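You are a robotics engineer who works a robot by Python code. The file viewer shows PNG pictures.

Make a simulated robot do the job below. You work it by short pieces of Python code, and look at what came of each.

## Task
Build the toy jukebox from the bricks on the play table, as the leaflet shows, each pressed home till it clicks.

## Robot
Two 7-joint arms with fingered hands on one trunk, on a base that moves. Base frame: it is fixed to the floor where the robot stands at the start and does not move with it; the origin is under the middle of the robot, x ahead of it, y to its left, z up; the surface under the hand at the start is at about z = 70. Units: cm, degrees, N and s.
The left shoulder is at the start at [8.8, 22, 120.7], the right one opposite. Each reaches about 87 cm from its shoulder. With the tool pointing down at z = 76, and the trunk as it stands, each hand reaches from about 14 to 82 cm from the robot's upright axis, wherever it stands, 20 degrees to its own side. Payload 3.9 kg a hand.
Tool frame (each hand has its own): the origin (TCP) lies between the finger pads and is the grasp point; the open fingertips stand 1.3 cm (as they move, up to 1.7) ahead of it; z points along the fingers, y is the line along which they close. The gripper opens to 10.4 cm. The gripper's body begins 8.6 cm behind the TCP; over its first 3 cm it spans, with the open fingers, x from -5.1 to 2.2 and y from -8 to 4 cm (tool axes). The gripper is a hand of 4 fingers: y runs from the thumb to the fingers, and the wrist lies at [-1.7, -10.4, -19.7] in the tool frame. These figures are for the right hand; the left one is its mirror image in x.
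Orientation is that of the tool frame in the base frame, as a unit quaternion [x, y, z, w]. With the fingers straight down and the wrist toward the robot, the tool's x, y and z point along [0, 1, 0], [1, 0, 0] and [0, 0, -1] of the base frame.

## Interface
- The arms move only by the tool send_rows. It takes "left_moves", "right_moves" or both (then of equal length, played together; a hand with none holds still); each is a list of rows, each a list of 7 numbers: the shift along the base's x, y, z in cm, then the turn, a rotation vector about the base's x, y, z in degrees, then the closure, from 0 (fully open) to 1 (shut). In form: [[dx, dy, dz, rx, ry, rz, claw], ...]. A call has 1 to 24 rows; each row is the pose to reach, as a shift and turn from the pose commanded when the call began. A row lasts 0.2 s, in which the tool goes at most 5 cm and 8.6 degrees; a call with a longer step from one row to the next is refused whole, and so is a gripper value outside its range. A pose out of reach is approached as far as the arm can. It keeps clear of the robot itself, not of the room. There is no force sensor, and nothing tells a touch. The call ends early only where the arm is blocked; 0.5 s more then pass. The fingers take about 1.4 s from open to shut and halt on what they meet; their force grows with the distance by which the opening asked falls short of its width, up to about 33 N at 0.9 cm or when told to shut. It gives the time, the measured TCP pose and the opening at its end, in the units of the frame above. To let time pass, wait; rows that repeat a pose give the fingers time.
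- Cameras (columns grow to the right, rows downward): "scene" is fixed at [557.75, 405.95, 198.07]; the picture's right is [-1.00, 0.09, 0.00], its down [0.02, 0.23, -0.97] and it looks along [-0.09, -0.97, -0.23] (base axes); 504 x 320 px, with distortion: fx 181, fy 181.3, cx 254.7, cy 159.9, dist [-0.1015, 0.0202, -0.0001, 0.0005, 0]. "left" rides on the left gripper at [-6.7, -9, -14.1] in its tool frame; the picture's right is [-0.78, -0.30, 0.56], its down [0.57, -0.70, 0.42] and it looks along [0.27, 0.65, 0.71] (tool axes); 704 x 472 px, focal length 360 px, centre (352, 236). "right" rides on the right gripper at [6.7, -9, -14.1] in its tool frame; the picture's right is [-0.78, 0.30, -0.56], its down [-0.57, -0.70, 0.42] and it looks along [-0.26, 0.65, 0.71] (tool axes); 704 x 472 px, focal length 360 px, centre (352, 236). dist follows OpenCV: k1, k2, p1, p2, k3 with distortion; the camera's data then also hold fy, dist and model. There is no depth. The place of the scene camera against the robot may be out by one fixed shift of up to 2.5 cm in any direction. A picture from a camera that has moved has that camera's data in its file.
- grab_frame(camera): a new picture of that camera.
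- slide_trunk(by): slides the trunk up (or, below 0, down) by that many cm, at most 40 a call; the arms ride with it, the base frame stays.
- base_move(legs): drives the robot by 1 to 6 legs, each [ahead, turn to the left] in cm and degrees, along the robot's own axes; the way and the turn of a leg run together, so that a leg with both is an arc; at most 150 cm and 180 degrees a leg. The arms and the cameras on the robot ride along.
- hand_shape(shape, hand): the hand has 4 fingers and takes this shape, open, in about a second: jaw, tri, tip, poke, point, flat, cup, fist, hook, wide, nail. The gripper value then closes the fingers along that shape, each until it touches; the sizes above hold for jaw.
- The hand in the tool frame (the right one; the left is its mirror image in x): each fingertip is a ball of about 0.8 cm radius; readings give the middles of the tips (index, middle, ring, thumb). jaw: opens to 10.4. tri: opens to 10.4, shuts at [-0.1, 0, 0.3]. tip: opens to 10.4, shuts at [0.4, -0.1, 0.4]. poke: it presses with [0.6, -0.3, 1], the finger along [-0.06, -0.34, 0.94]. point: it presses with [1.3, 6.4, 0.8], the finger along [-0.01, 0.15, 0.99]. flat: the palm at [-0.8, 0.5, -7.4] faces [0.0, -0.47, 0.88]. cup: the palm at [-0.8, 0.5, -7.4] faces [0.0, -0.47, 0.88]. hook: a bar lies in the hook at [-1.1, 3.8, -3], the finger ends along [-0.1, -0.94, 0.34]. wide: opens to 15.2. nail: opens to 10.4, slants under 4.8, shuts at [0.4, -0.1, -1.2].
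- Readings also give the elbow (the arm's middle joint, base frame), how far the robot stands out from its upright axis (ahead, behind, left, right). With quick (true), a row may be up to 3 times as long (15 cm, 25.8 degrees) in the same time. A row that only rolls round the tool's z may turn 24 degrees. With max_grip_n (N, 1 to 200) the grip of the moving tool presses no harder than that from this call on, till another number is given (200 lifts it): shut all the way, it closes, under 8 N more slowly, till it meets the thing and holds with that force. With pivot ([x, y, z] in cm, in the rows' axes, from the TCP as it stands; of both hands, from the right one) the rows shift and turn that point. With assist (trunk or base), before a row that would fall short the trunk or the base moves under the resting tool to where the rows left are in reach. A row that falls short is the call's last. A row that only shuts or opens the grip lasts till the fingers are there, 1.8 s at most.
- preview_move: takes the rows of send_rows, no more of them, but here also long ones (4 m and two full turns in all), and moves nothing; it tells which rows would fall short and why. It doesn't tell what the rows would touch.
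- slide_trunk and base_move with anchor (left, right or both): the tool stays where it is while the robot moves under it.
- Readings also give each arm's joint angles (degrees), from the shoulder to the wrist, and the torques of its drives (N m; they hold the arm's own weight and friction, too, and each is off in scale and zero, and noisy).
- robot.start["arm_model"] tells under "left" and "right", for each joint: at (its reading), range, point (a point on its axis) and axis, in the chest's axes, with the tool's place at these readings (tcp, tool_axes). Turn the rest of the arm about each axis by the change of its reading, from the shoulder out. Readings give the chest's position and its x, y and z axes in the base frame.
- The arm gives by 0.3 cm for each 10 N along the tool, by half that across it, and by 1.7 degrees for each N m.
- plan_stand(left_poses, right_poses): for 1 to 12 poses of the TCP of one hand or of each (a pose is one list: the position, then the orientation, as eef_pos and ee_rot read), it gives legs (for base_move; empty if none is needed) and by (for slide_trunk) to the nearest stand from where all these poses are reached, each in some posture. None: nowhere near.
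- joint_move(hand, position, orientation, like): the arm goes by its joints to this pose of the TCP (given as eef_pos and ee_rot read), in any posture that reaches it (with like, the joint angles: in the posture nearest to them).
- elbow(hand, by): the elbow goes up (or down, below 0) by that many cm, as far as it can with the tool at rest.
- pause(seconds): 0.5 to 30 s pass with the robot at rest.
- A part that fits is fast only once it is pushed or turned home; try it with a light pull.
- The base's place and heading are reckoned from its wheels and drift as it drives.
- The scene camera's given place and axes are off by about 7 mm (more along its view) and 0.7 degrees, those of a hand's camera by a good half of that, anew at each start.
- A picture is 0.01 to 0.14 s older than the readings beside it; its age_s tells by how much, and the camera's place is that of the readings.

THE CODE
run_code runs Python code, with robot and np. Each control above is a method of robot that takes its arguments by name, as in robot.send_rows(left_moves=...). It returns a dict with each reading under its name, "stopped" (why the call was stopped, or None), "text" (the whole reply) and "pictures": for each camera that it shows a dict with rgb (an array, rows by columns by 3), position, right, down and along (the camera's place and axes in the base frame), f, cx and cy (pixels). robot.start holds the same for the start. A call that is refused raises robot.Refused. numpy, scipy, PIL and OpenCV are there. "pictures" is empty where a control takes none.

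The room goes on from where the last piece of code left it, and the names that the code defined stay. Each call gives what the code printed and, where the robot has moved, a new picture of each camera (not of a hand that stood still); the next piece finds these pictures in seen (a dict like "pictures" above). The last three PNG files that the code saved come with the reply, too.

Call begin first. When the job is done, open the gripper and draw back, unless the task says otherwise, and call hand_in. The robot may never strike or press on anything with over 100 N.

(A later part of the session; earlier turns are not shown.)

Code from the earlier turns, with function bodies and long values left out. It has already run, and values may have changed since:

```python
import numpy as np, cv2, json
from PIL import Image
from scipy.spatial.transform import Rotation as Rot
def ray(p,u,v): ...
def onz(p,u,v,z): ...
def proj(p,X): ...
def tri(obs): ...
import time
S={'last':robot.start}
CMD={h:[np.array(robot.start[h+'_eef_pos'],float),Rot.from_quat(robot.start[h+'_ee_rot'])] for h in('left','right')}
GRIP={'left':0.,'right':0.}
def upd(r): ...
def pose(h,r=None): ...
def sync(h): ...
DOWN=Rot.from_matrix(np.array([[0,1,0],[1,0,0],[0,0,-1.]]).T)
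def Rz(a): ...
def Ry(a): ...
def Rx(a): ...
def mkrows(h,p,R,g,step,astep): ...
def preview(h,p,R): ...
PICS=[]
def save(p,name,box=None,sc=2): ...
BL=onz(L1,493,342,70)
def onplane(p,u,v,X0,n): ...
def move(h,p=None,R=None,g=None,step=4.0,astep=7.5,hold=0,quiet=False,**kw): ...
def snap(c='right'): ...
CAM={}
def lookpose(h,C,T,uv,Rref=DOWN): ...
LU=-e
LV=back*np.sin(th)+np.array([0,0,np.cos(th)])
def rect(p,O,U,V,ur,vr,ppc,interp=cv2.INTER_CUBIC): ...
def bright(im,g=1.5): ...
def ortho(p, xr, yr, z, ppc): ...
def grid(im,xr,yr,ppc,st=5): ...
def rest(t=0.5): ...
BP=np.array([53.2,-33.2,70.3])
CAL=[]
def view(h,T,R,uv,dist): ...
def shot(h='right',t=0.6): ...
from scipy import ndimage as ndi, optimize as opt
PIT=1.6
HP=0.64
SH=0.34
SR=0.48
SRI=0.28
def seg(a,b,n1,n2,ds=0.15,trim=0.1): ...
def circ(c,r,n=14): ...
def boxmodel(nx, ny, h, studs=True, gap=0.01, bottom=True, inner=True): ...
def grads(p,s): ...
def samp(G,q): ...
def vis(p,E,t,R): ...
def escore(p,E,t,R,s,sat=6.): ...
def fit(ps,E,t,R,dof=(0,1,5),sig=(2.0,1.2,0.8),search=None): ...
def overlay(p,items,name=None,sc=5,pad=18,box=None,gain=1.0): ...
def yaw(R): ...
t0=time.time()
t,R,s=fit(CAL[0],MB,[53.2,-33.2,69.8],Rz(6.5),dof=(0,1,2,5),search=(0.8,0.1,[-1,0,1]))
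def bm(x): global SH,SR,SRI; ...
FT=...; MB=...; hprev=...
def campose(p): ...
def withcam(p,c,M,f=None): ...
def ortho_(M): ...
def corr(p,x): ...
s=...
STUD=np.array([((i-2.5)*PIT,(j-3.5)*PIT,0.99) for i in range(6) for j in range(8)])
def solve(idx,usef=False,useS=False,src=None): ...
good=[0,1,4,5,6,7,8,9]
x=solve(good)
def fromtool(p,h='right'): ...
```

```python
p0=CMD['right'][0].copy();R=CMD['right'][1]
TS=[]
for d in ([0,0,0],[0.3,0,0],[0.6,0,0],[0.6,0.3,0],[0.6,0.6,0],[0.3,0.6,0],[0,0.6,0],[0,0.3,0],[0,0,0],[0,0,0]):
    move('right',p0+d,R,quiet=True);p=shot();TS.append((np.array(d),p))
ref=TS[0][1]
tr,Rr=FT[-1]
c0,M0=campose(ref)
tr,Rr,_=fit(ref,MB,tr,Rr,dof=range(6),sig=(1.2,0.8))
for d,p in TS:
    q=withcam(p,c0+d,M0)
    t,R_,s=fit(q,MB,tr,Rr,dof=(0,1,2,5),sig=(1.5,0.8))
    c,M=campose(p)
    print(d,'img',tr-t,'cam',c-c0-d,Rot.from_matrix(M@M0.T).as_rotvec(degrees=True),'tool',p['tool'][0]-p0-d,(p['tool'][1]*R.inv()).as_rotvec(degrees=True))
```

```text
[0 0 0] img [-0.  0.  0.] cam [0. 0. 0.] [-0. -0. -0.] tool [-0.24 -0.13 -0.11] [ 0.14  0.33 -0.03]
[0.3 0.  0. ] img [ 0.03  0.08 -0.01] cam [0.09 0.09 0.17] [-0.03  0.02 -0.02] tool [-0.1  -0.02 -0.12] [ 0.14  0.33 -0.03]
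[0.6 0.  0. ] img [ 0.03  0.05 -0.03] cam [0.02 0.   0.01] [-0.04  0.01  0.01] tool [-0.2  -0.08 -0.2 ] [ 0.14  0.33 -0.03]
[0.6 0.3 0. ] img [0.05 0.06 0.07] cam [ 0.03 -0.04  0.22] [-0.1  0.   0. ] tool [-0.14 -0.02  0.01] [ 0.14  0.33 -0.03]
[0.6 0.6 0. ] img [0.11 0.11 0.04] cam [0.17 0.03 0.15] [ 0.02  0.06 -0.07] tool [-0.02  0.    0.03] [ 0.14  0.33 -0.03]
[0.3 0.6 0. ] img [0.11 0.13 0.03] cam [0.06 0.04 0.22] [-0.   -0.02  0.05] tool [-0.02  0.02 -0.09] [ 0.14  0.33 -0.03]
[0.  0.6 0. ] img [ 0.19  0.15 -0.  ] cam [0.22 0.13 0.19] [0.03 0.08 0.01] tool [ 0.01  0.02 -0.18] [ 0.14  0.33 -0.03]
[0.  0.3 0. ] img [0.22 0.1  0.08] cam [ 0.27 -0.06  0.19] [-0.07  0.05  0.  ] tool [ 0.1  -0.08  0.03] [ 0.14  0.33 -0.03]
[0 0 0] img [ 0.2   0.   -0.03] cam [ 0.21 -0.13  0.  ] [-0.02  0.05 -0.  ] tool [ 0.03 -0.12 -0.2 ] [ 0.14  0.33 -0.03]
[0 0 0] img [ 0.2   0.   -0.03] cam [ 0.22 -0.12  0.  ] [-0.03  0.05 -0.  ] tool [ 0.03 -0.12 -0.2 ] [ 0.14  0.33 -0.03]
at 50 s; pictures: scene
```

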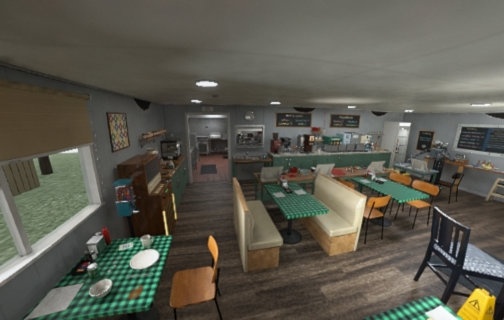

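```python
allp=[p for p in PICS if 'tool' in p and p['id']>=CAL[0]['id']]
cs=np.array([p['tool'][1].inv().apply(p['position']-p['tool'][0]) for p in allp]);print(cs.mean(0),cs.std(0))
Ms=Rot.from_matrix([ortho_(p['tool'][1].inv().as_matrix()@campose(p)[1]) for p in CAL]);Mm=Ms.mean();print((Ms*Mm.inv()).as_rotvec(degrees=True).std(0))
NOM={'right':(np.array([6.7,-9.0,-14.05]),Mm.as_matrix())}
def fused(p,h='right'):
    c,M=campose(p);M=ortho_(M);t,R=p['tool']
    Rt=Rot.from_matrix(M@NOM[h][1].T)
    Rt=Rot.from_rotvec((R*Rt.inv()).as_rotvec()*0.2)*Rt
    t2=c-Rt.apply(NOM[h][0]); t=(t+t2)/2
    q=withcam(p,t+Rt.apply(NOM[h][0]),Rt.as_matrix()@NOM[h][1]);q['ftool']=(t,Rt);return q
for i in (2,3):
    q=corr(CAL[i],x[:6]);t,R_,s=fit(q,MB,x[6:9],Rz(x[9]),dof=(0,1,2,5),sig=(1.5,0.8));print(t,yaw(R_),s)
    t,R_,s=fit(q,MB,t,R_,dof=range(6),sig=(0.8,));print(t,R_.as_rotvec(degrees=True),s)
    c,M=campose(q);c0,M0=campose(CAL[i]);A=Rot.from_matrix(ortho_(M0)@M.T)
    FT[i]=(c0+A.apply(t-c),A*R_)
FC=[fused(p) for p in CAL]
xa=solve(range(10),src=FC);solve(range(10),False,True,src=FC);solve([0,1,2,3,7,8,9],src=FC)
```

```text
[  6.69  -8.98 -14.03] [0.06 0.06 0.08]
[0.06 0.1  0.09]
[ 53.23 -33.03  70.01] 7.195245970990863 1.4648550598999934
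[ 53.28 -33.07  69.86] [-1.56 -0.42  6.9 ] 1.4795569038496783
[ 53.3  -33.26  70.18] 7.103034045070007 1.5126847440318882
[ 53.29 -33.27  70.2 ] [-0.77  0.58  7.03] 1.522529915152118
[0.062, 0.115, -0.536, 0.085, 0.076, 0.354, 53.046, -33.038, 69.997, 6.149, 0.0, 0.0]
 rms [0.36 1.42 0.9  0.63 1.54 1.91 1.37 0.68 0.39 0.79] 
 mean [[-0.46 -1.96  0.39 -0.64  0.35  1.91  0.23 -0.92  0.07  1.07]
 [ 0.14 -0.41 -0.97  0.58  2.14 -1.83  1.9   0.11 -0.42 -0.08]]
[-0.13, 0.148, -0.243, 0.023, 0.174, 0.426, 53.025, -33.027, 69.979, 6.039, 0.0, -1.249]
 rms [0.38 1.54 0.88 0.51 1.27 1.89 1.59 0.52 0.3  1.  ] 
 mean [[-0.5  -2.08  0.33 -0.49  0.2   1.6   0.15 -0.65  0.17  1.39]
 [ 0.08 -0.6  -0.96  0.46  1.75 -2.06  2.23  0.13 -0.28  0.04]]
[-0.026, 0.2, -0.259, 0.458, -0.351, -0.306, 53.093, -32.929, 69.65, 6.979, 0.0, 0.0]
 rms [0.4  1.08 0.94 0.42 0.37 0.34 0.52] 
 mean [[-0.47 -0.64  0.44 -0.2  -0.04  0.36  0.66]
 [ 0.24 -1.35 -1.09  0.44  0.38  0.08  0.1 ]]
at 50 s; pictures: none, as the robot has not moved
```

```python
XC={'right':np.array([0.06,0.115,-0.5,0.15,0.0,0.2])}
x_=solve(range(10),src=FC)
XC['right']=x_[:6]
def shot(h='right',t=0.5):
    if t: rest(t)
    p=snap(h); q=corr(fused(p,h),XC[h]); q['raw']=p; q['tips']=S['last'][h+'_fingertips']; return q
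move('right',[50,-40,82],Rz(7)*DOWN)
TIPS={}
ims=[]
for sh in('nail','tip'):
    r=upd(robot.hand_shape(shape=sh,hand='right'));GRIP['right']=0
    TIPS[sh]=[]
    for g in (0,0.3,0.45,0.55,0.62,0.7,0.78,0.85,0.92,1.0):
        r=move('right',g=g,hold=2,quiet=True)
        print(sh,g,r['right_opening'],r['right_fingertips']);TIPS[sh].append((g,r['right_opening'],r['right_fingertips']))
        if g in(0.55,0.7,1.0):
            p=shot(); ims.append(p['rgb'][130:430,230:530])
Image.fromarray(np.vstack([np.hstack(ims[:3]),np.hstack(ims[3:])])).resize((1440,960),Image.BICUBIC).save('a.png')
```

```text
[0.062, 0.115, -0.536, 0.085, 0.076, 0.354, 53.046, -33.038, 69.997, 6.149, 0.0, 0.0]
 rms [0.36 1.42 0.9  0.63 1.54 1.91 1.37 0.68 0.39 0.79] 
 mean [[-0.46 -1.96  0.39 -0.64  0.35  1.91  0.23 -0.92  0.07  1.07]
 [ 0.14 -0.41 -0.97  0.58  2.14 -1.83  1.9   0.11 -0.42 -0.08]]
right at [ 49.77 -40.08  81.95] err [-0.23 -0.08 -0.05] rot err [ 0.23  0.26 -0.03] open 10.4 t 50.6
nail 0 9.82 [[1.22, 5.81, 0.33], [-1.13, -0.35, -4.61], [-3.01, -0.69, -5.42], [-0.02, -6.02, 0.08]]
nail 0.3 7.15 [[1.11, 4.14, 0.42], [-1.11, -0.27, -4.59], [-3.01, -0.69, -5.42], [0.02, -4.46, 0.31]]
nail 0.45 5.71 [[1.03, 3.45, -0.42], [-1.11, -0.27, -4.59], [-3.01, -0.69, -5.42], [0.06, -3.7, -0.73]]
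nail 0.55 4.59 [[1.03, 3.03, -1.17], [-1.11, -0.27, -4.59], [-3.01, -0.69, -5.42], [0.06, -3.19, -1.32]]
nail 0.62 3.98 [[0.94, 2.75, -1.18], [-1.05, -0.36, -4.63], [-3.01, -0.69, -5.42], [0.08, -2.8, -1.23]]
nail 0.7 3.16 [[0.93, 2.31, -1.21], [-1.09, -0.32, -4.66], [-3.01, -0.69, -5.42], [0.01, -2.41, -1.29]]
nail 0.78 2.31 [[0.95, 1.75, -1.22], [-1.09, -0.32, -4.66], [-3.01, -0.69, -5.42], [0.08, -1.99, -1.29]]
nail 0.85 1.43 [[0.97, 1.51, -1.16], [-1.09, -0.32, -4.66], [-3.01, -0.69, -5.42], [-0.02, -1.72, -1.31]]
nail 0.92 0.85 [[0.8, 1.11, -1.23], [-1.11, -0.36, -4.56], [-3.01, -0.69, -5.42], [0.05, -1.25, -1.3]]
nail 1.0 0.0 [[0.67, -0.5, -1.71], [-1.15, -0.29, -5.16], [-3.0, -0.66, -5.87], [-0.25, 0.19, -1.89]]
tip 0 9.87 [[1.12, 5.77, 0.3], [-1.15, -0.36, -4.58], [-3.05, -0.71, -5.41], [-0.02, -5.99, 0.1]]
tip 0.3 7.18 [[1.16, 4.29, 0.33], [-1.15, -0.36, -4.58], [-3.05, -0.71, -5.41], [0.03, -4.43, 0.35]]
tip 0.45 5.65 [[1.01, 3.47, 0.4], [-1.14, -0.4, -4.44], [-3.05, -0.71, -5.41], [0.02, -3.6, 0.32]]
tip 0.55 4.66 [[1.03, 3.05, 0.39], [-1.07, -0.44, -4.57], [-3.05, -0.71, -5.41], [-0.02, -3.21, 0.23]]
tip 0.62 3.75 [[0.91, 2.64, 0.42], [-1.1, -0.3, -4.52], [-3.05, -0.71, -5.41], [-0.07, -2.89, 0.36]]
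tip 0.7 3.21 [[0.85, 2.17, 0.4], [-1.1, -0.3, -4.52], [-3.05, -0.71, -5.41], [0.03, -2.37, 0.33]]
tip 0.78 2.34 [[0.85, 1.93, 0.36], [-1.11, -0.26, -4.63], [-3.05, -0.71, -5.41], [0.0, -1.97, 0.31]]
tip 0.85 1.45 [[0.74, 1.48, 0.54], [-1.17, -0.45, -4.52], [-3.05, -0.71, -5.41], [-0.03, -1.53, 0.3]]
tip 0.92 0.85 [[0.78, 1.17, 0.4], [-1.13, -0.4, -4.68], [-3.05, -0.71, -5.41], [-0.03, -1.29, 0.32]]
tip 1.0 0.0 [[0.53, -1.47, -0.52], [-1.11, -0.26, -4.99], [-2.99, -0.64, -5.87], [-0.52, 0.67, -0.34]]
at 80 s; pictures: scene, right, a.png
```

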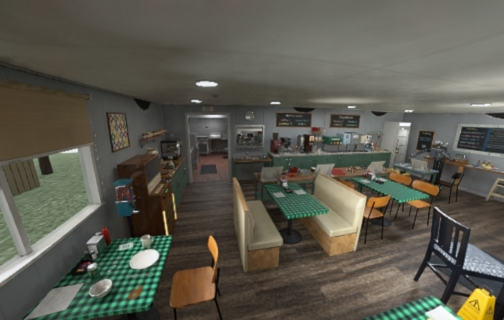

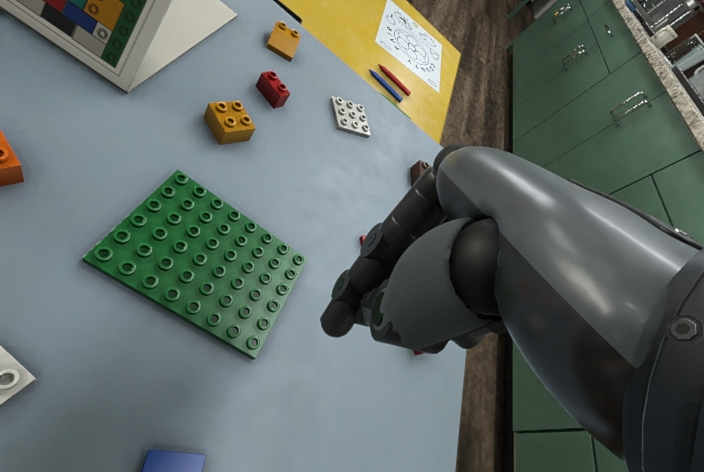

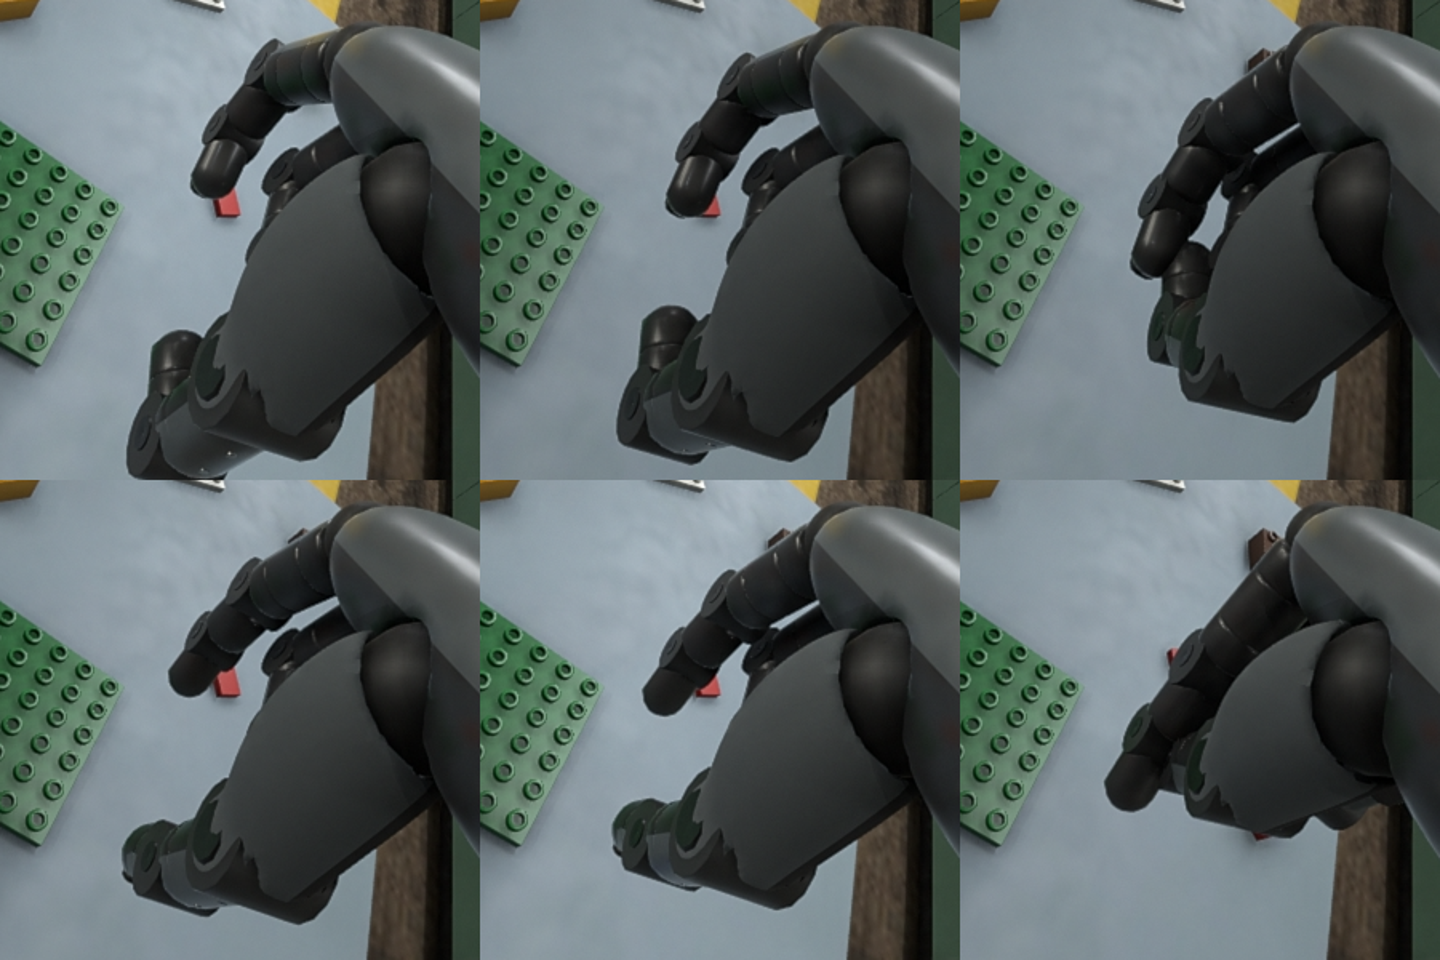

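```python
move('right',g=0.62,hold=2,quiet=True)
T=np.array([53,-33,73.])
def handpts(h,p,R):
    s=1 if h=='right' else -1
    P=np.array([[x*s,y,z] for x in(-5.1,2.9) for y in(-5.2,4.2) for z in(-12.9,-1)]+[[-1.7*s,-10.4,-19.7],[6.7*s,-9,-14.1]])
    return R.apply(P)+p
def leafdist(P):
    d=P-BL; u=np.clip(d@LU,0,42);v=np.clip(d@LV,0,30)
    return np.linalg.norm(d-u[:,None]*LU-v[:,None]*LV,axis=1).min()
for az,el,d in((115,28,33),(125,28,33)):
  for yw in(-40,-70,-100):
    for uv in((480,200),(480,300)):
        C=T+d*np.array([np.cos(np.radians(el))*np.cos(np.radians(az)),np.cos(np.radians(el))*np.sin(np.radians(az)),np.sin(np.radians(el))])
        p,R=lookpose('left',C,T,uv,Rz(yw)*DOWN);H=handpts('left',p,R)
        print(az,yw,uv,p,'z',R.apply([0,0,1]),'minz',H[:,2].min().round(1),'leaf',leafdist(H).round(1),preview('left',p,R).split('\n')[0][:200])
```

```text
115 -40 (480, 200) [ 52.73 -15.23  77.94] z [ 0.08 -0.47 -0.88] minz 75.5 leaf 5.5 every row is in reach
115 -40 (480, 300) [ 52.71 -18.16  81.23] z [ 0.1  -0.67 -0.74] minz 77.3 leaf 7.8 every row is in reach
115 -70 (480, 200) [ 53.89 -16.11  80.36] z [ 0.26 -0.38 -0.89] minz 78.7 leaf 7.3 every row is in reach
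115 -70 (480, 300) [ 52.39 -19.53  83.3 ] z [ 0.23 -0.58 -0.78] minz 80.7 leaf 9.1 every row is in reach
115 -100 (480, 200) [ 54.15 -17.48  82.9 ] z [ 0.46 -0.32 -0.83] minz 80.5 leaf 8.6 every row is in reach
115 -100 (480, 300) [ 51.19 -21.01  84.87] z [ 0.38 -0.52 -0.77] minz 81.8 leaf 11.2 every row is in reach
125 -40 (480, 200) [ 50.17 -15.69  78.72] z [ 0.21 -0.4  -0.89] minz 76.7 leaf 8.6 every row is in reach
125 -40 (480, 300) [ 50.21 -18.86  81.97] z [ 0.25 -0.6  -0.76] minz 78.5 leaf 11.0 every row is in reach
125 -70 (480, 200) [ 51.21 -16.58  81.2 ] z [ 0.38 -0.29 -0.88] minz 79.3 leaf 10.7 every row is in reach
125 -70 (480, 300) [ 49.84 -20.37  83.89] z [ 0.37 -0.5  -0.78] minz 81.1 leaf 12.4 every row is in reach
125 -100 (480, 200) [ 51.4  -18.1   83.75] z [ 0.57 -0.21 -0.8 ] minz 81.2 leaf 12.5 every row is in reach
125 -100 (480, 300) [ 48.65 -22.09  85.25] z [ 0.51 -0.43 -0.75] minz 82.2 leaf 14.6 every row is in reach
at 82 s; pictures: scene, right
```

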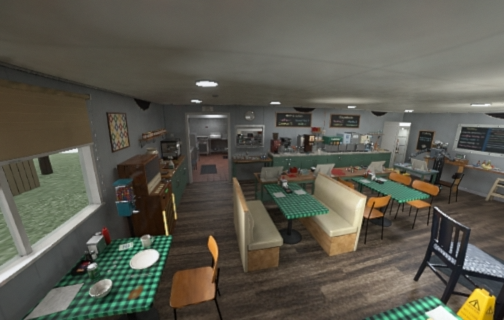

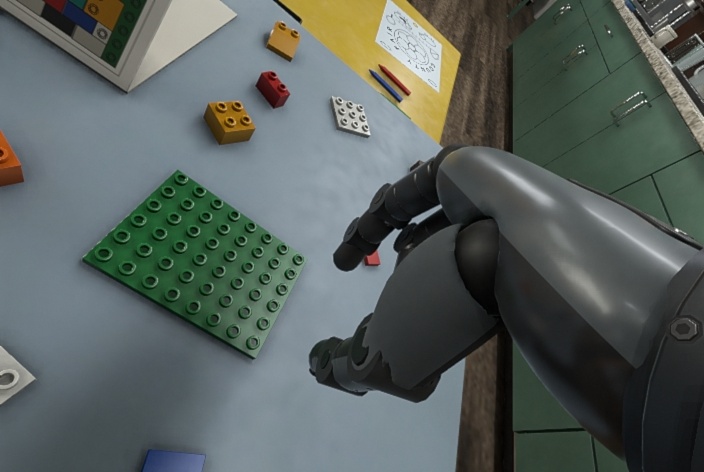

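```python
r=upd(robot.hand_shape(shape='fist',hand='left'));print(r['left_fingertips'])
print(preview('left',[40,30,92],Ry(15)*DOWN))
move('left',[44,32,94],Ry(15)*DOWN)
rest(0.5);P=snap('left')
xr=(15,70);yr=(-10,45)
Image.fromarray(grid(ortho(P,xr,yr,71,16),xr,yr,16)).save('a.png')
```

```text
[[-0.82, -0.58, -5.17], [1.07, -0.84, -5.08], [2.96, -0.97, -5.72], [-2.47, 2.0, -1.92]]
every row is in reach
left fingertips at the last pose, as now bent (base frame): [[40.8, 29.2, 96.9], [40.5, 31.1, 96.8], [40.5, 33.0, 97.5], [42.4, 27.6, 93.0]]
left at [43.95 31.96 93.94] err [-0.05 -0.04 -0.06] rot err [0.34 0.11 0.12] open 0.0 t 85.1
at 86 s; pictures: scene, left, a.png
```

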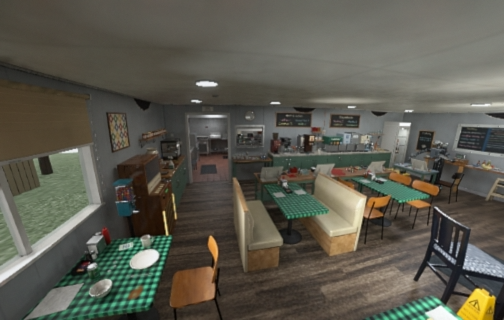

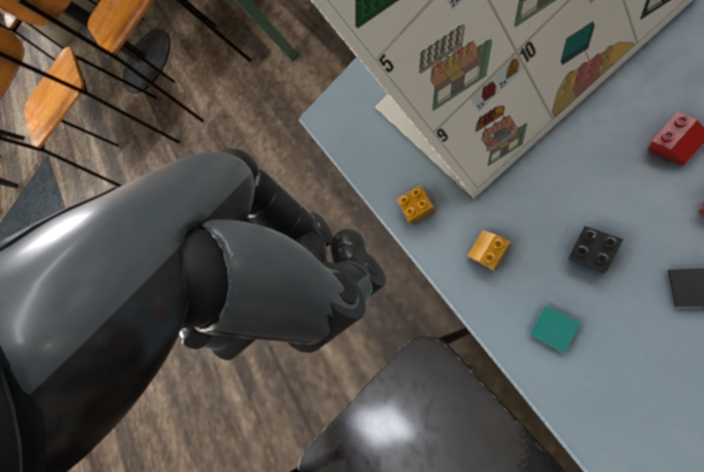

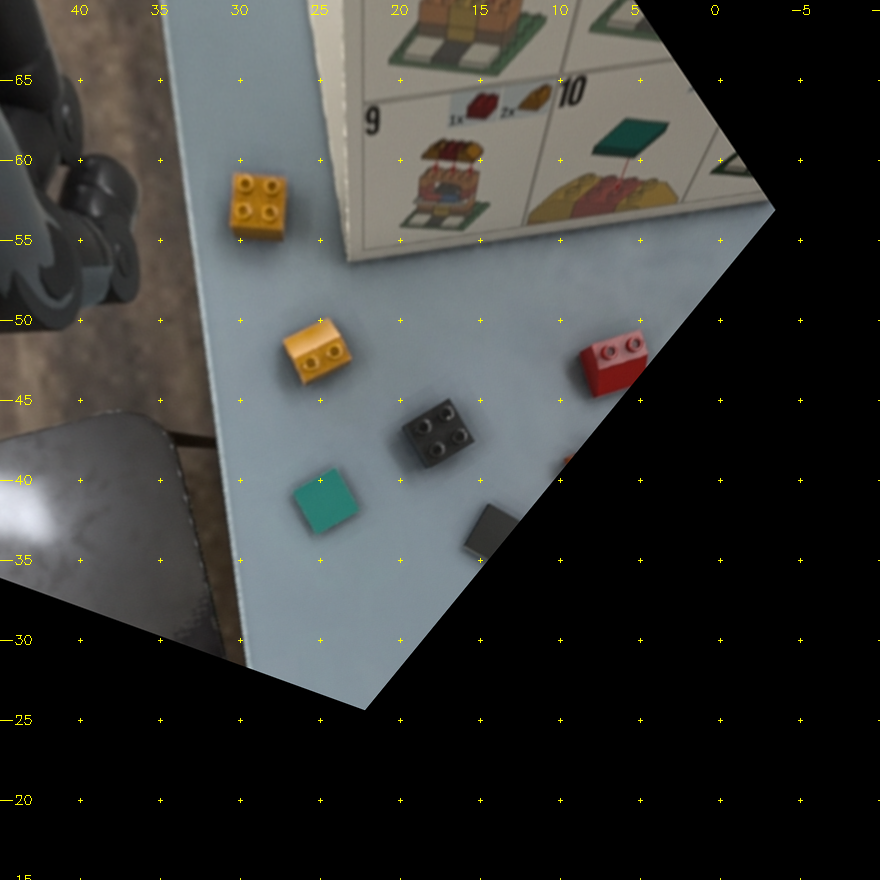

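```python
print(preview('left',[38,20,92],Ry(28)*DOWN))
move('left',[38,20,92],Ry(28)*DOWN)
rest(0.5);P=snap('left')
xr=(15,70);yr=(-20,35)
Image.fromarray(grid(ortho(P,xr,yr,71,12),xr,yr,12)).save('a.png')
```

```text
every row is in reach
left fingertips at the last pose, as now bent (base frame): [[40.1, 19.2, 96.8], [40.0, 21.1, 97.0], [40.0, 23.0, 97.6], [40.3, 17.9, 92.5]]
left at [37.82 19.99 91.88] err [-0.18 -0.01 -0.12] rot err [ 0.1  -0.18  0.39] open 0.0 t 86.9
at 87 s; pictures: scene, left, a.png
```

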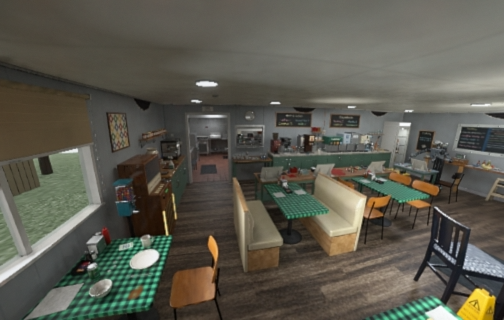

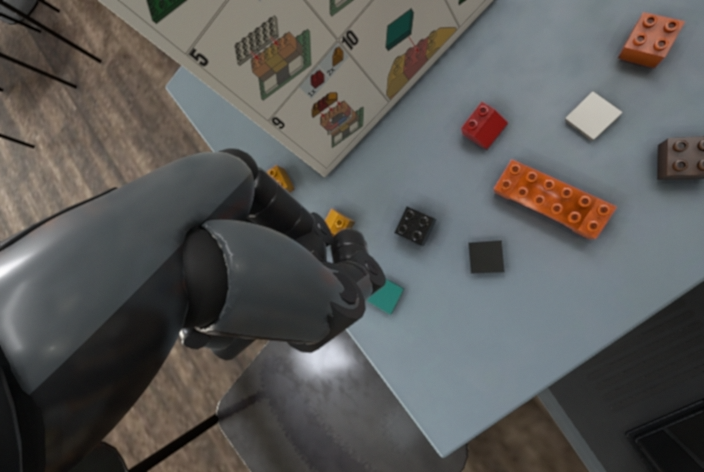

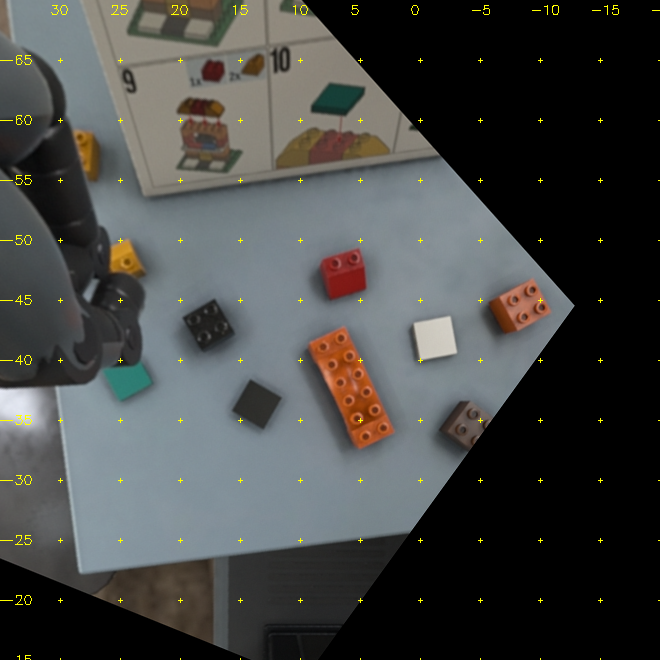

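```python
print(preview('right',[38,-55,88],Ry(25)*DOWN))
move('right',[38,-55,88],Ry(25)*DOWN)
P=shot()
xr=(20,70);yr=(-75,-20)
Image.fromarray(grid(ortho(P,xr,yr,71,12),xr,yr,12)).save('a.png')
```

```text
every row is in reach
right fingertips at the last pose, as now bent (base frame): [[40.2, -54.1, 86.4], [39.6, -56.1, 92.3], [39.7, -58.0, 93.2], [35.3, -55.0, 89.0]]
right at [ 37.82 -54.83  88.27] err [-0.18  0.17  0.27] rot err [0.31 0.24 0.26] open 3.79 t 89.0
at 89 s; pictures: scene, right, a.png
```

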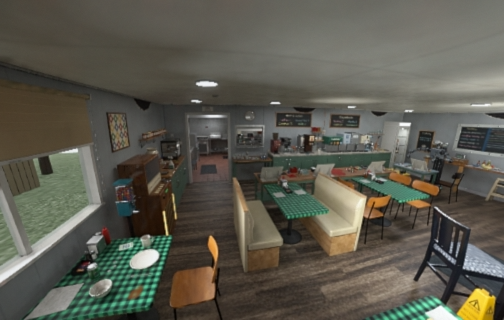

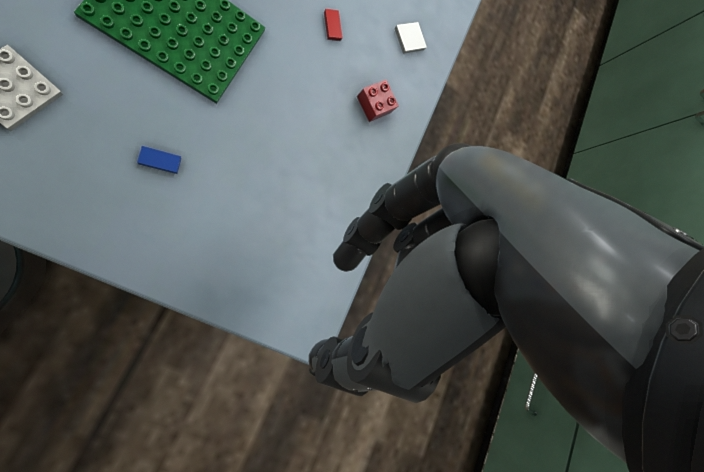

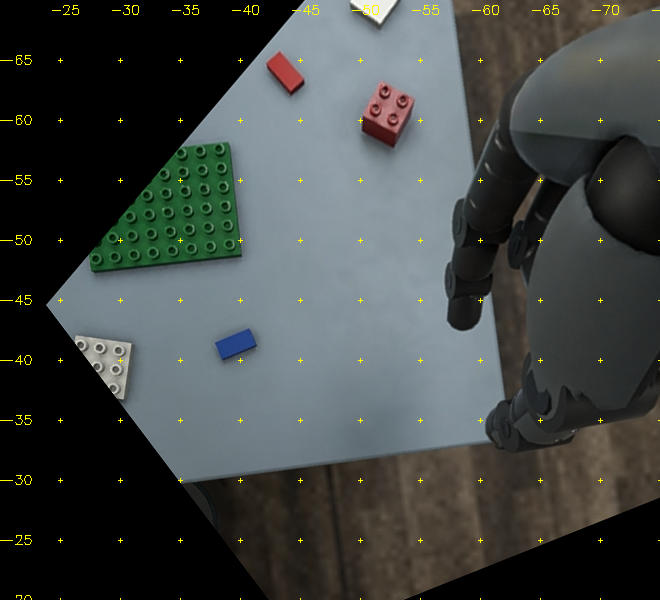

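```python
p,R=lookpose('right',np.array([80,-47,95.]),[80,-5,70],(200,220),Rz(45)*DOWN);H=handpts('right',p,R)
print(p,R.apply([0,0,1]),H[:,2].min(),leafdist(H),preview('right',p,R))
p,R=lookpose('right',np.array([74,-47,95.]),[80,-5,70],(150,150),Rz(35)*DOWN);H=handpts('right',p,R)
print(p,R.apply([0,0,1]),H[:,2].min(),leafdist(H),preview('right',p,R))
```

```text
[ 86.91 -35.24  83.15] [-0.23  0.5  -0.84] 80.0293141214273 20.622934655210003 right hand would fall short: row 8, 9, 10, 11, 12, 13, 14 (row 8: the arm is stretched; short by 3.0 cm and 4.0 degrees; no clear posture reaches the last pose from here; it does with the base 30.0 cm ahead and 0.0 to the left and the trunk moved by -15.0; with assist the robot looks for a place from which the rows are in reach)
right fingertips at the last pose, as now bent (base frame): [[87.5, -32.5, 84.0], [88.7, -38.2, 86.4], [90.3, -39.6, 86.1], [85.3, -37.4, 82.0]]
[ 83.61 -39.38  81.73] [-0.1   0.4  -0.91] 79.74444737217567 22.815133994387054 right hand would fall short: row 8, 9, 10, 11, 12, 13 (row 8: the arm is stretched; short by 1.2 cm and 1.0 degrees; no clear posture reaches the last pose from here; it does with the base 30.0 cm ahead and 0.0 to the left; with assist the robot looks for a place from which the rows are in reach)
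right fingertips at the last pose, as now bent (base frame): [[84.8, -36.8, 82.2], [84.6, -42.2, 85.5], [85.8, -43.8, 85.5], [81.6, -41.2, 80.8]]
at 89 s; pictures: scene
```

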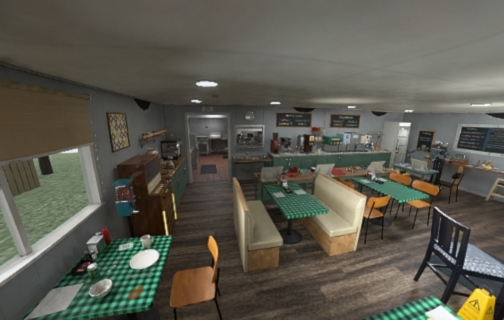

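```python
for C,yw in (([68,-42,98.],25),([70,-38,100.],20),([66,-45,95.],35),([72,-36,104.],10)):
    p,R=lookpose('right',np.array(C),[80,-8,70],(150,170),Rz(yw)*DOWN);H=handpts('right',p,R)
    print(p,R.apply([0,0,1]),H[:,2].min(),leafdist(H),preview('right',p,R)[:120])
```

```text
[ 78.54 -37.48  84.04] [-0.04  0.34 -0.94] 82.62146950804893 18.89665447053584 right hand would fall short: row 10, 11, 12 (row 10: the arm is stretched; short by 3.0 cm and 3.0 degrees; no clear pos
[ 79.27 -34.93  84.8 ] [-0.12  0.27 -0.95] 84.03971902897267 17.07595048314631 right hand would fall short: row 10, 11, 12 (row 10: the arm is stretched; short by 2.5 cm and 2.0 degrees; no clear pos
[ 78.14 -39.12  82.98] [ 0.07  0.38 -0.92] 81.06574284790791 20.10239825177679 right hand would fall short: row 9, 10, 11 (row 9: the arm is stretched; short by 2.5 cm and 3.0 degrees; no clear postu
[ 78.98 -34.66  87.39] [-0.25  0.24 -0.94] 86.17164796524608 16.728643107056598 right hand would fall short: row 10, 11, 12 (row 10: the arm is stretched; short by 2.5 cm and 2.0 degrees; no clear pos
at 89 s; pictures: scene
```

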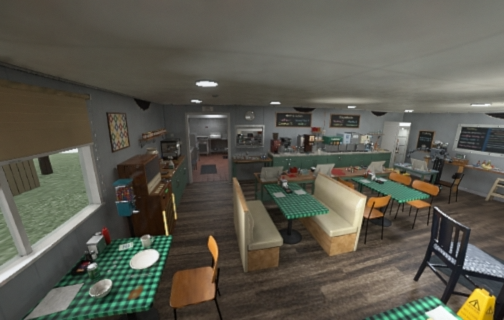

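```python
move('right',[52,-45,90],Rz(20)*Ry(-5)*DOWN)
move('left',[44,20,92],Ry(10)*DOWN)
r=upd(robot.slide_trunk(by=-12,anchor='both'));print(r['text'])
for C,yw in (([68,-42,98.],25),([70,-38,100.],20),([66,-45,95.],35),([72,-36,104.],10)):
    p,R=lookpose('right',np.array(C),[80,-8,70],(120,280),Rz(yw)*DOWN);H=handpts('right',p,R)
    print(p,R.apply([0,0,1]),H[:,2].min(),leafdist(H),preview('right',p,R)[:120])
```

```text
right at [ 51.93 -45.21  89.79] err [-0.07 -0.21 -0.21] rot err [0.22 0.26 0.15] open 3.79 t 91.0
left at [43.96 20.15 91.88] err [-0.04  0.15 -0.12] rot err [-0.05 -0.02  0.41] open 0.0 t 92.0
time: 94.4
left_eef_pos: [43.99, 20.18, 91.91]
left_ee_rot: [0.701, 0.707, -0.063, -0.061]
left_opening: 0.0
left_shape: fist
left_fingertips: [[-0.78, -0.46, -5.49], [1.08, -0.67, -5.65], [2.97, -1.07, -6.1], [-2.02, 1.62, -1.75]]
left_joint angles: [21.3, 46.0, -12.1, 143.9, 46.1, -115.3, 52.6]
left_joint torques: [6.67, 6.73, 2.7, 2.22, -0.72, 0.26, -0.05]
left_elbow: [19.91, 41.88, 90.26]
right_eef_pos: [51.97, -45.22, 89.84]
right_ee_rot: [0.572, 0.819, 0.036, 0.021]
right_opening: 3.79
right_shape: tip
right_fingertips: [[0.98, 2.69, 0.45], [-1.05, -0.42, -4.6], [-3.08, -0.77, -5.45], [-0.02, -2.83, 0.28]]
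right_joint angles: [-14.6, 81.0, 20.3, 112.4, 88.9, -57.2, -5.8]
right_joint torques: [7.51, 13.03, 9.85, 0.77, -0.78, 0.84, -0.05]
right_elbow: [6.17, -51.19, 103.93]
trunk travel left (down, up): [-53.0, 41.0]
robot x, y, heading: [0.4, -0.07, -0.0]
stands out: [56.5, 23.5, 49.3, 57.5]
chest position: [0.1, -0.03, 107.84]
chest axes: [[1.0, 0.0, -0.0002], [0.0, 1.0, 0.0001], [0.0002, -0.0001, 1.0]]
[ 80.29 -35.41  86.51] [ 0.08  0.55 -0.83] 83.32576977847025 17.941835773427623 right hand would fall short: row 7, 8 (row 7: the arm is stretched; short by 1.9 cm and 2.0 degrees; no clear posture re
[ 81.3  -32.81  86.89] [ 0.02  0.49 -0.87] 84.36490390845806 16.310165863378998 right hand would fall short: row 7, 8 (row 7: the arm is stretched; short by 1.5 cm and 1.0 degrees; no clear posture re
[ 79.42 -37.    85.93] [ 0.17  0.59 -0.79] 82.27872955075169 18.82354650476997 right hand would fall short: row 7, 8 (row 7: the arm is stretched; short by 2.2 cm and 3.0 degrees; no clear posture re
[ 81.42 -32.7   88.94] [-0.08  0.44 -0.9 ] 87.24526239980622 16.134388924992372 right hand would fall short: row 7, 8 (row 7: the arm is stretched; short by 1.5 cm and 1.0 degrees; no clear posture re
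at 94 s; pictures: scene, right, left
```

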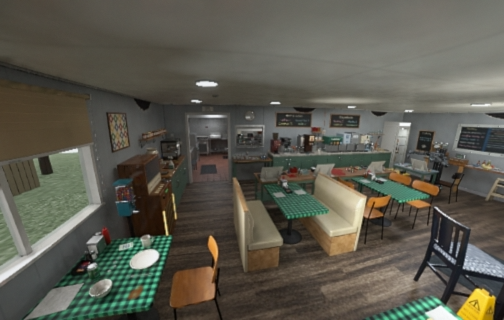

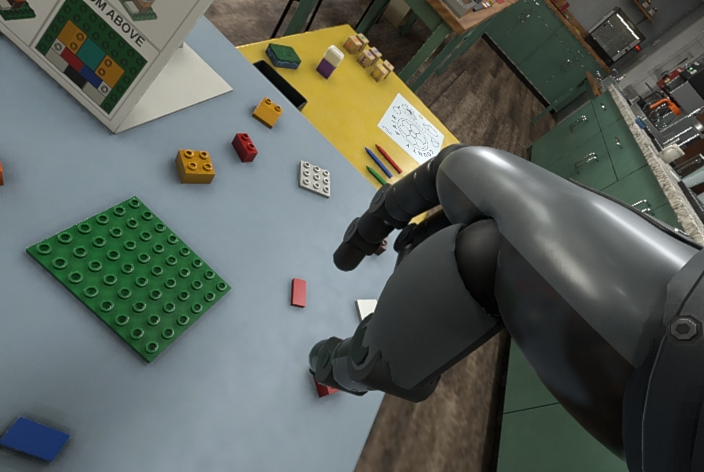

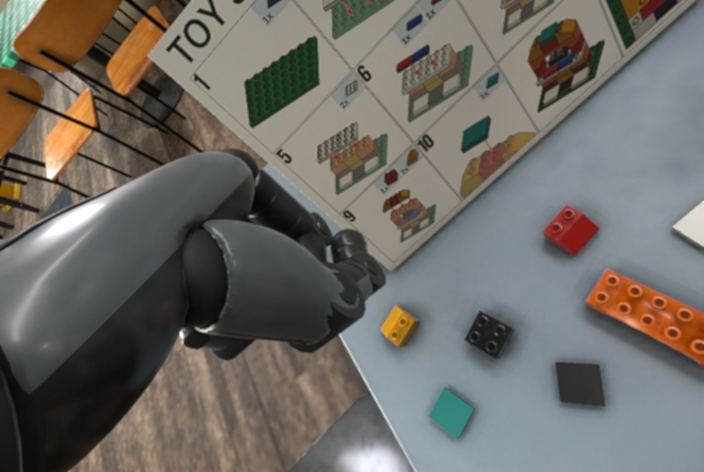

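```python
p,R=lookpose('right',np.array([63,-42,96.]),[78,-8,70],(120,250),Rz(25)*DOWN);H=handpts('right',p,R)
txt=preview('right',p,R);print(p,R.apply([0,0,1]),H[:,2].min(),leafdist(H),txt[:120])
if 'every row' in txt:
    move('right',p,R);P=shot();save(P,'a.png',(0,0,352,472),2.5)
```

```text
[ 75.98 -36.25  84.83] [ 0.14  0.51 -0.85] 81.81957892234055 17.335543776206308 right hand would fall short: row 7 (row 7: the arm is stretched; short by 1.1 cm and 1.0 degrees; the last pose is in re
at 94 s; pictures: scene
```

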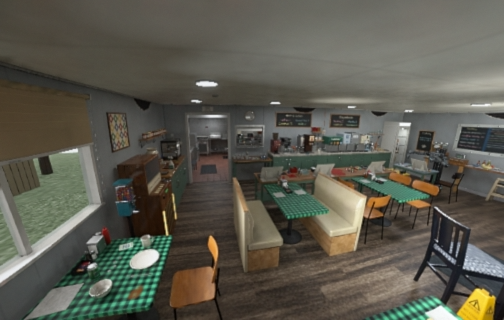

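```python
p=p+[-3,1,0]
txt=preview('right',p,R);print(p,txt[:120])
if 'every row' in txt:
    move('right',p,R);P=shot();save(P,'a.png',(0,0,352,472),2.5)
```

```text
[ 72.98 -35.25  84.83] every row is in reach
right fingertips at the last pose, as now bent (base frame): [[74.8, -33.5, 85.6], [72.6, -38.9, 8
right at [ 72.76 -35.73  84.46] err [-0.22 -0.48 -0.37] rot err [ 0.3  -0.05  0.44] open 3.79 t 96.2
at 97 s; pictures: scene, right, a.png
```

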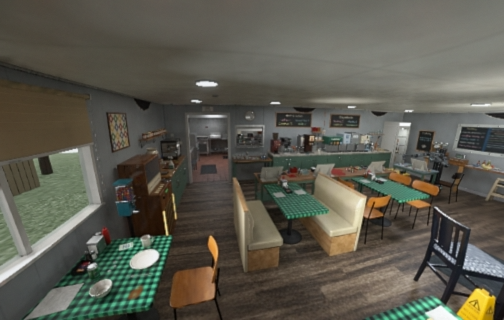

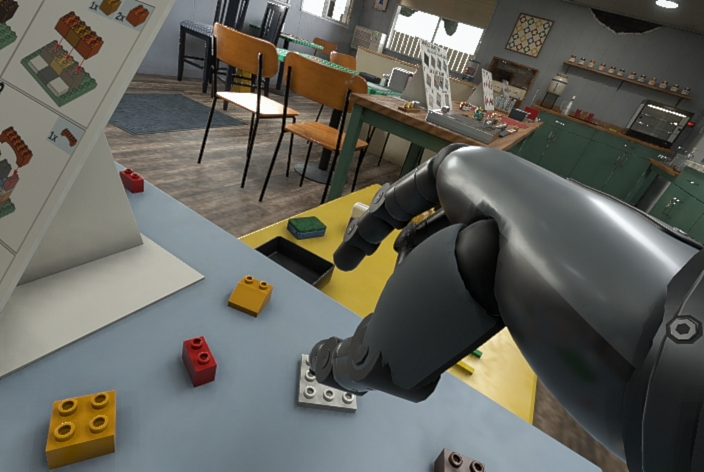

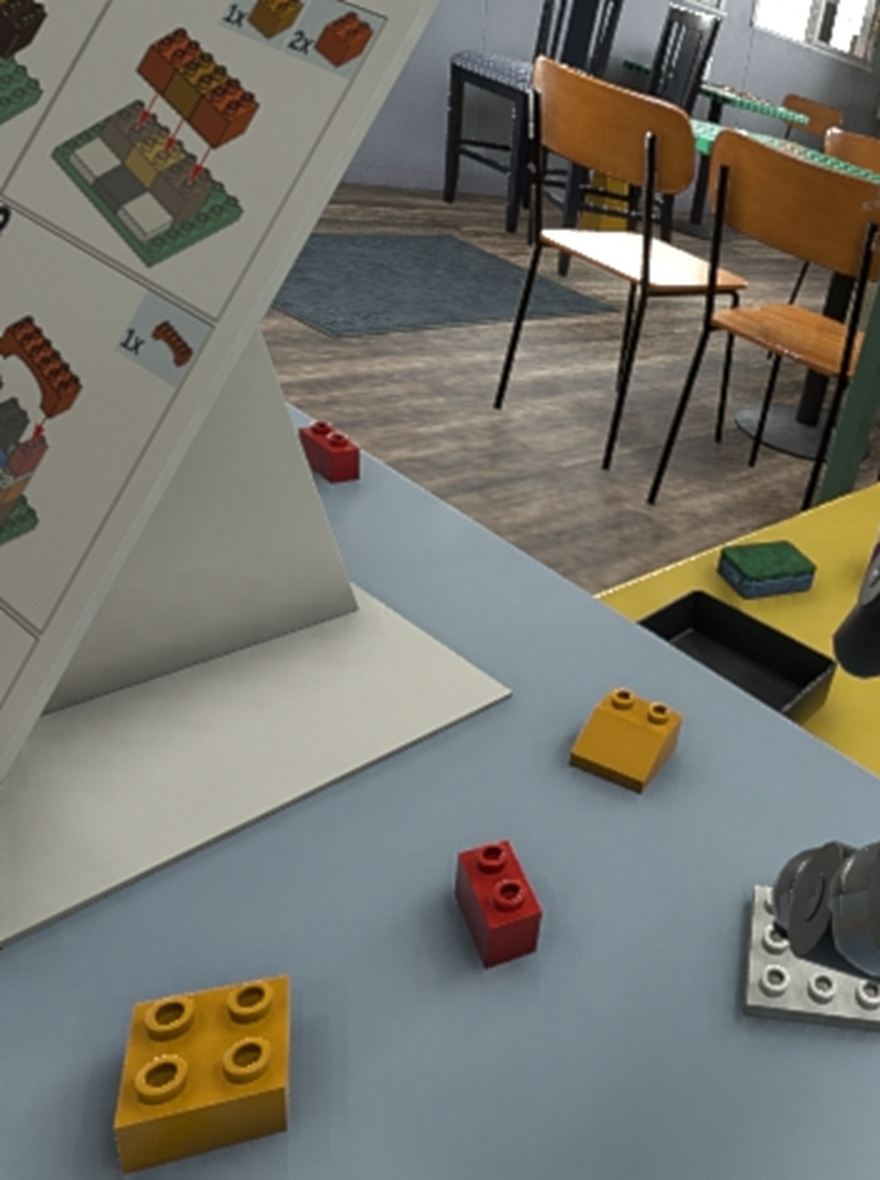

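```python
PL=P
for n,(u,v,z) in dict(stud1=(128.5,171,72.35),stud2=(135,175.5,72.35),bot=(133,192.5,70),bot2=(143.5,191,70),base=(204.5,277,70),strut=(143,243,70.2),strut2=(18,285,70.2),e1=(116,162,70),e2=(239,238,70),e3=(352,322,70)).items(): print(n,onz(P,u,v,z))
```

```text
stud1 [81.38  5.5  72.35]
stud2 [81.51  4.04 72.35]
bot [81.18  3.84 70.  ]
bot2 [82.56  3.89 70.  ]
base [ 79.02 -15.86  70.  ]
strut [76.69 -7.86 70.2 ]
strut2 [65.67 -9.61 70.2 ]
e1 [83.38 13.59 70.  ]
e2 [ 86.95 -11.2   70.  ]
e3 [ 87.58 -29.85  70.  ]
at 97 s; pictures: none, as the robot has not moved
```

```python
move('right',[53,-38,78],Rz(7)*DOWN)
r=upd(robot.hand_shape(shape='nail',hand='right'));GRIP['right']=0
move('right',g=0.6,hold=2)
az,el,d=115,24,31
C=T+d*np.array([np.cos(np.radians(el))*np.cos(np.radians(az)),np.cos(np.radians(el))*np.sin(np.radians(az)),np.sin(np.radians(el))])
pL,RL=lookpose('left',C,T,(480,200),Rz(-70)*DOWN);H=handpts('left',pL,RL)
print(pL,H[:,2].min(),leafdist(H))
move('left',[44,0,86],Rz(-50)*DOWN)
print(preview('left',pL,RL))
move('left',pL,RL)
rest(0.5);P=snap('left');save(P,'a.png',(380,40,640,280),5)
```

```text
right at [ 52.8  -38.32  77.66] err [-0.2  -0.32 -0.34] rot err [ 0.01 -0.16  0.13] open 3.79 t 98.4
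right at [ 52.82 -38.33  77.65] err [-0.18 -0.33 -0.35] rot err [0.16 0.01 0.22] open 4.23 t 101.4
[ 54.46 -17.32  78.46] 76.46267636146999 5.78183380796796
left at [44.12  0.18 85.73] err [ 0.12  0.18 -0.27] rot err [ 0.43  0.16 -0.01] open 0.0 t 103.4
every row is in reach
left fingertips at the last pose, as now bent (base frame): [[52.1, -14.8, 82.8], [53.7, -13.7, 82.9], [55.1, -12.4, 83.3], [52.8, -18.6, 80.6]]
left at [ 54.65 -17.24  78.41] err [ 0.19  0.08 -0.05] rot err [0.19 0.11 0.11] open 0.0 t 105.0
at 105 s; pictures: scene, right, left, a.png
```

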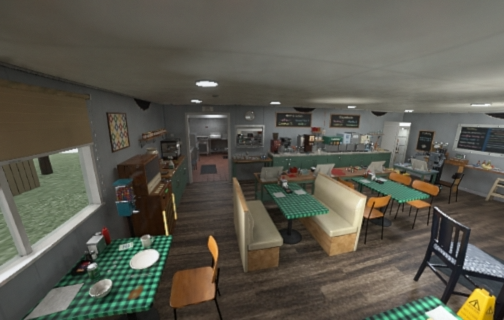

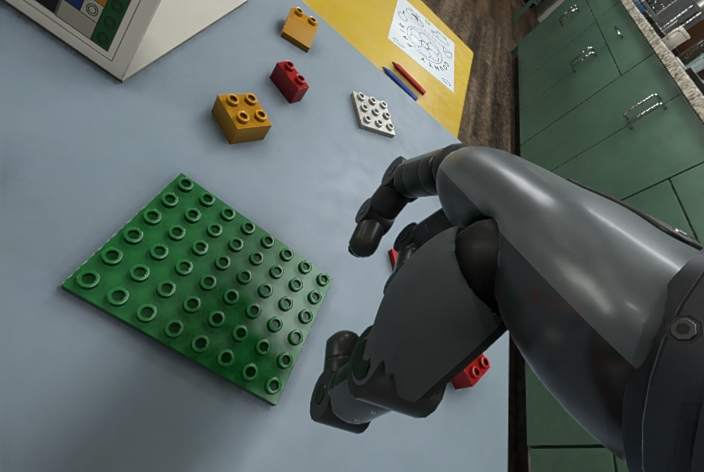

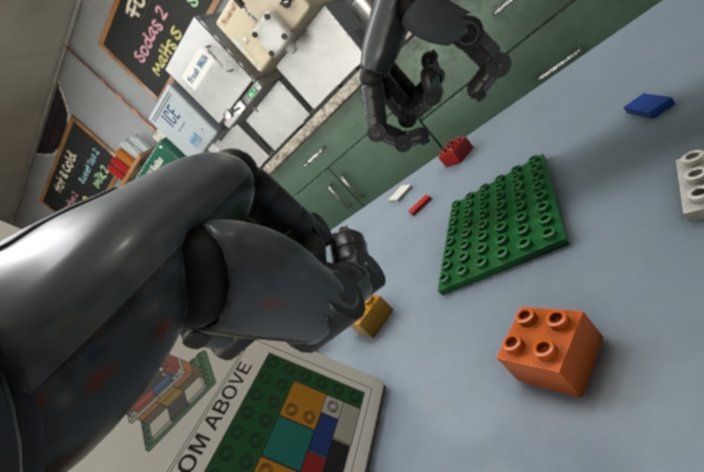

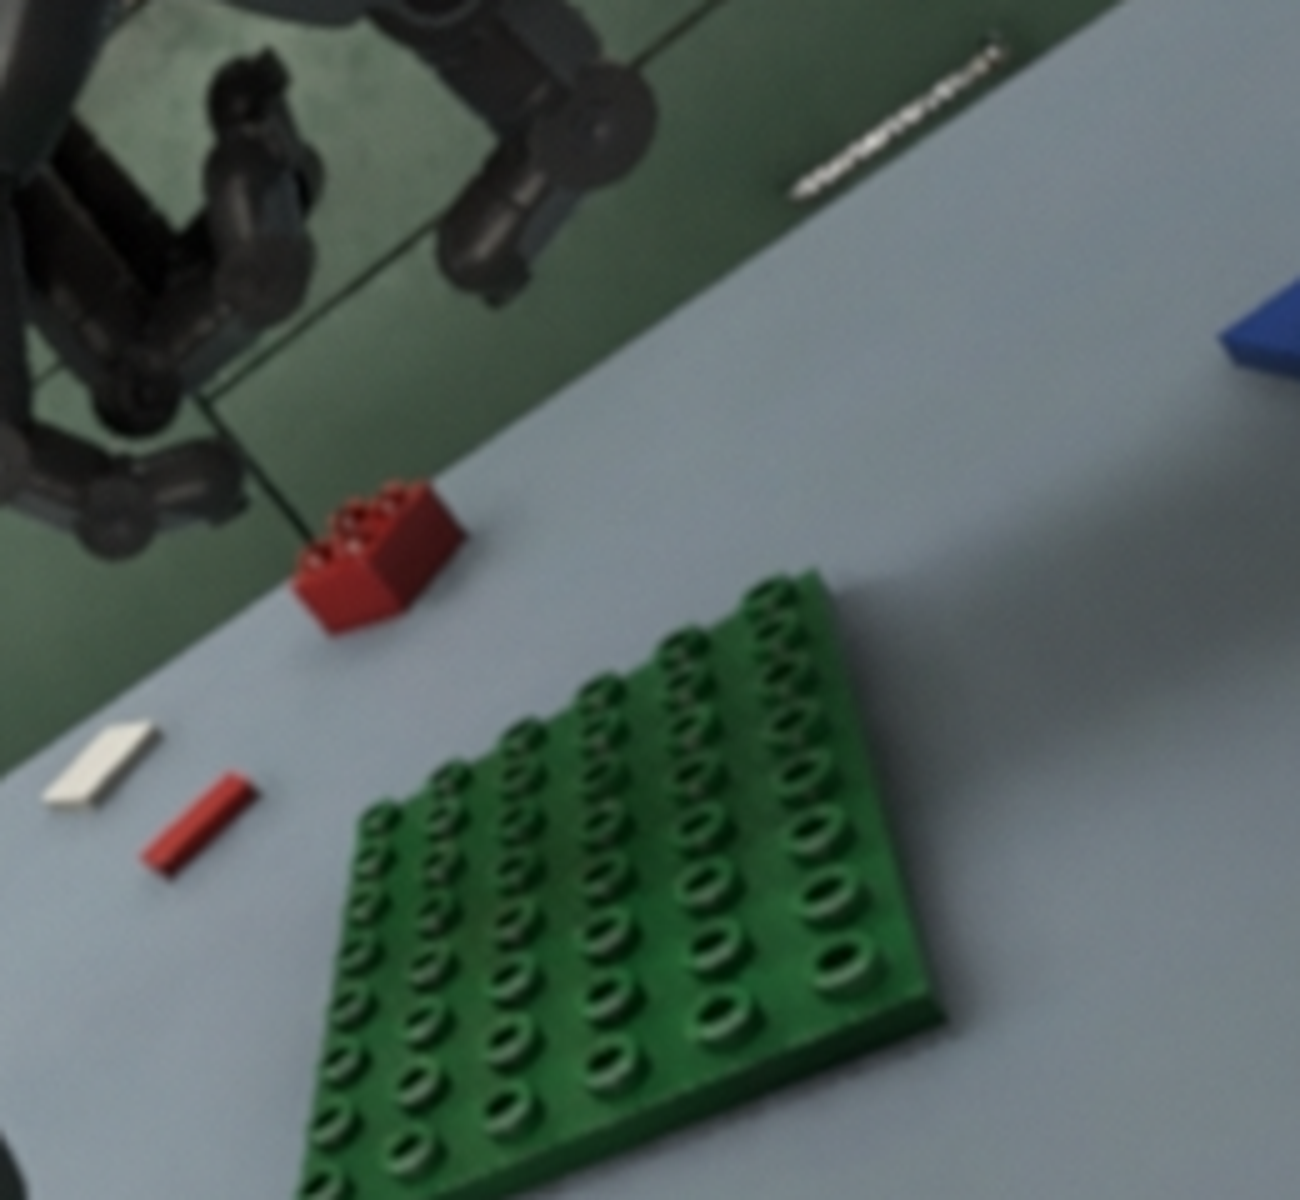

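```python
move('left',[44,0,88],Rz(-50)*DOWN,quiet=True)
move('left',[46,24,90],Rz(-10)*DOWN)
SH,SR,SRI=0.45,0.47,0.28
MB=boxmodel(6,8,0.6,gap=0.02)
MT22=boxmodel(2,2,0.6,studs=False,gap=0.02)
ZT=70.0
PC=np.array([0.48,-0.05,0])
def toolat(xyz,a,pc=PC):
    R=Rz(a)*DOWN; return np.array(xyz,float)-R.apply(pc),R
move('right',[50,-30,80],quiet=True)
move('right',*toolat([42,-3.5,77],10),g=0.55)
P=shot()
t,R,s=fit(P,MT22,[42,-2.3,ZT],Rz(10),search=(1.0,0.15,[-6,-3,0,3,6]));print(t,yaw(R),s)
overlay(P,[(MT22,t,R)],'a.png',sc=6)
```

```text
left at [45.85 24.05 90.03] err [-0.15  0.05  0.03] rot err [0.   0.   0.27] open 0.0 t 109.1
right at [42.13 -4.18 76.76] err [-0.   -0.22 -0.24] rot err [-0.4  -0.12 -0.18] open 4.66 t 111.9
[41.8  -1.92 70.  ] 10.703098033166114 1.9264255557368968
at 112 s; pictures: scene, right, left, a.png
```

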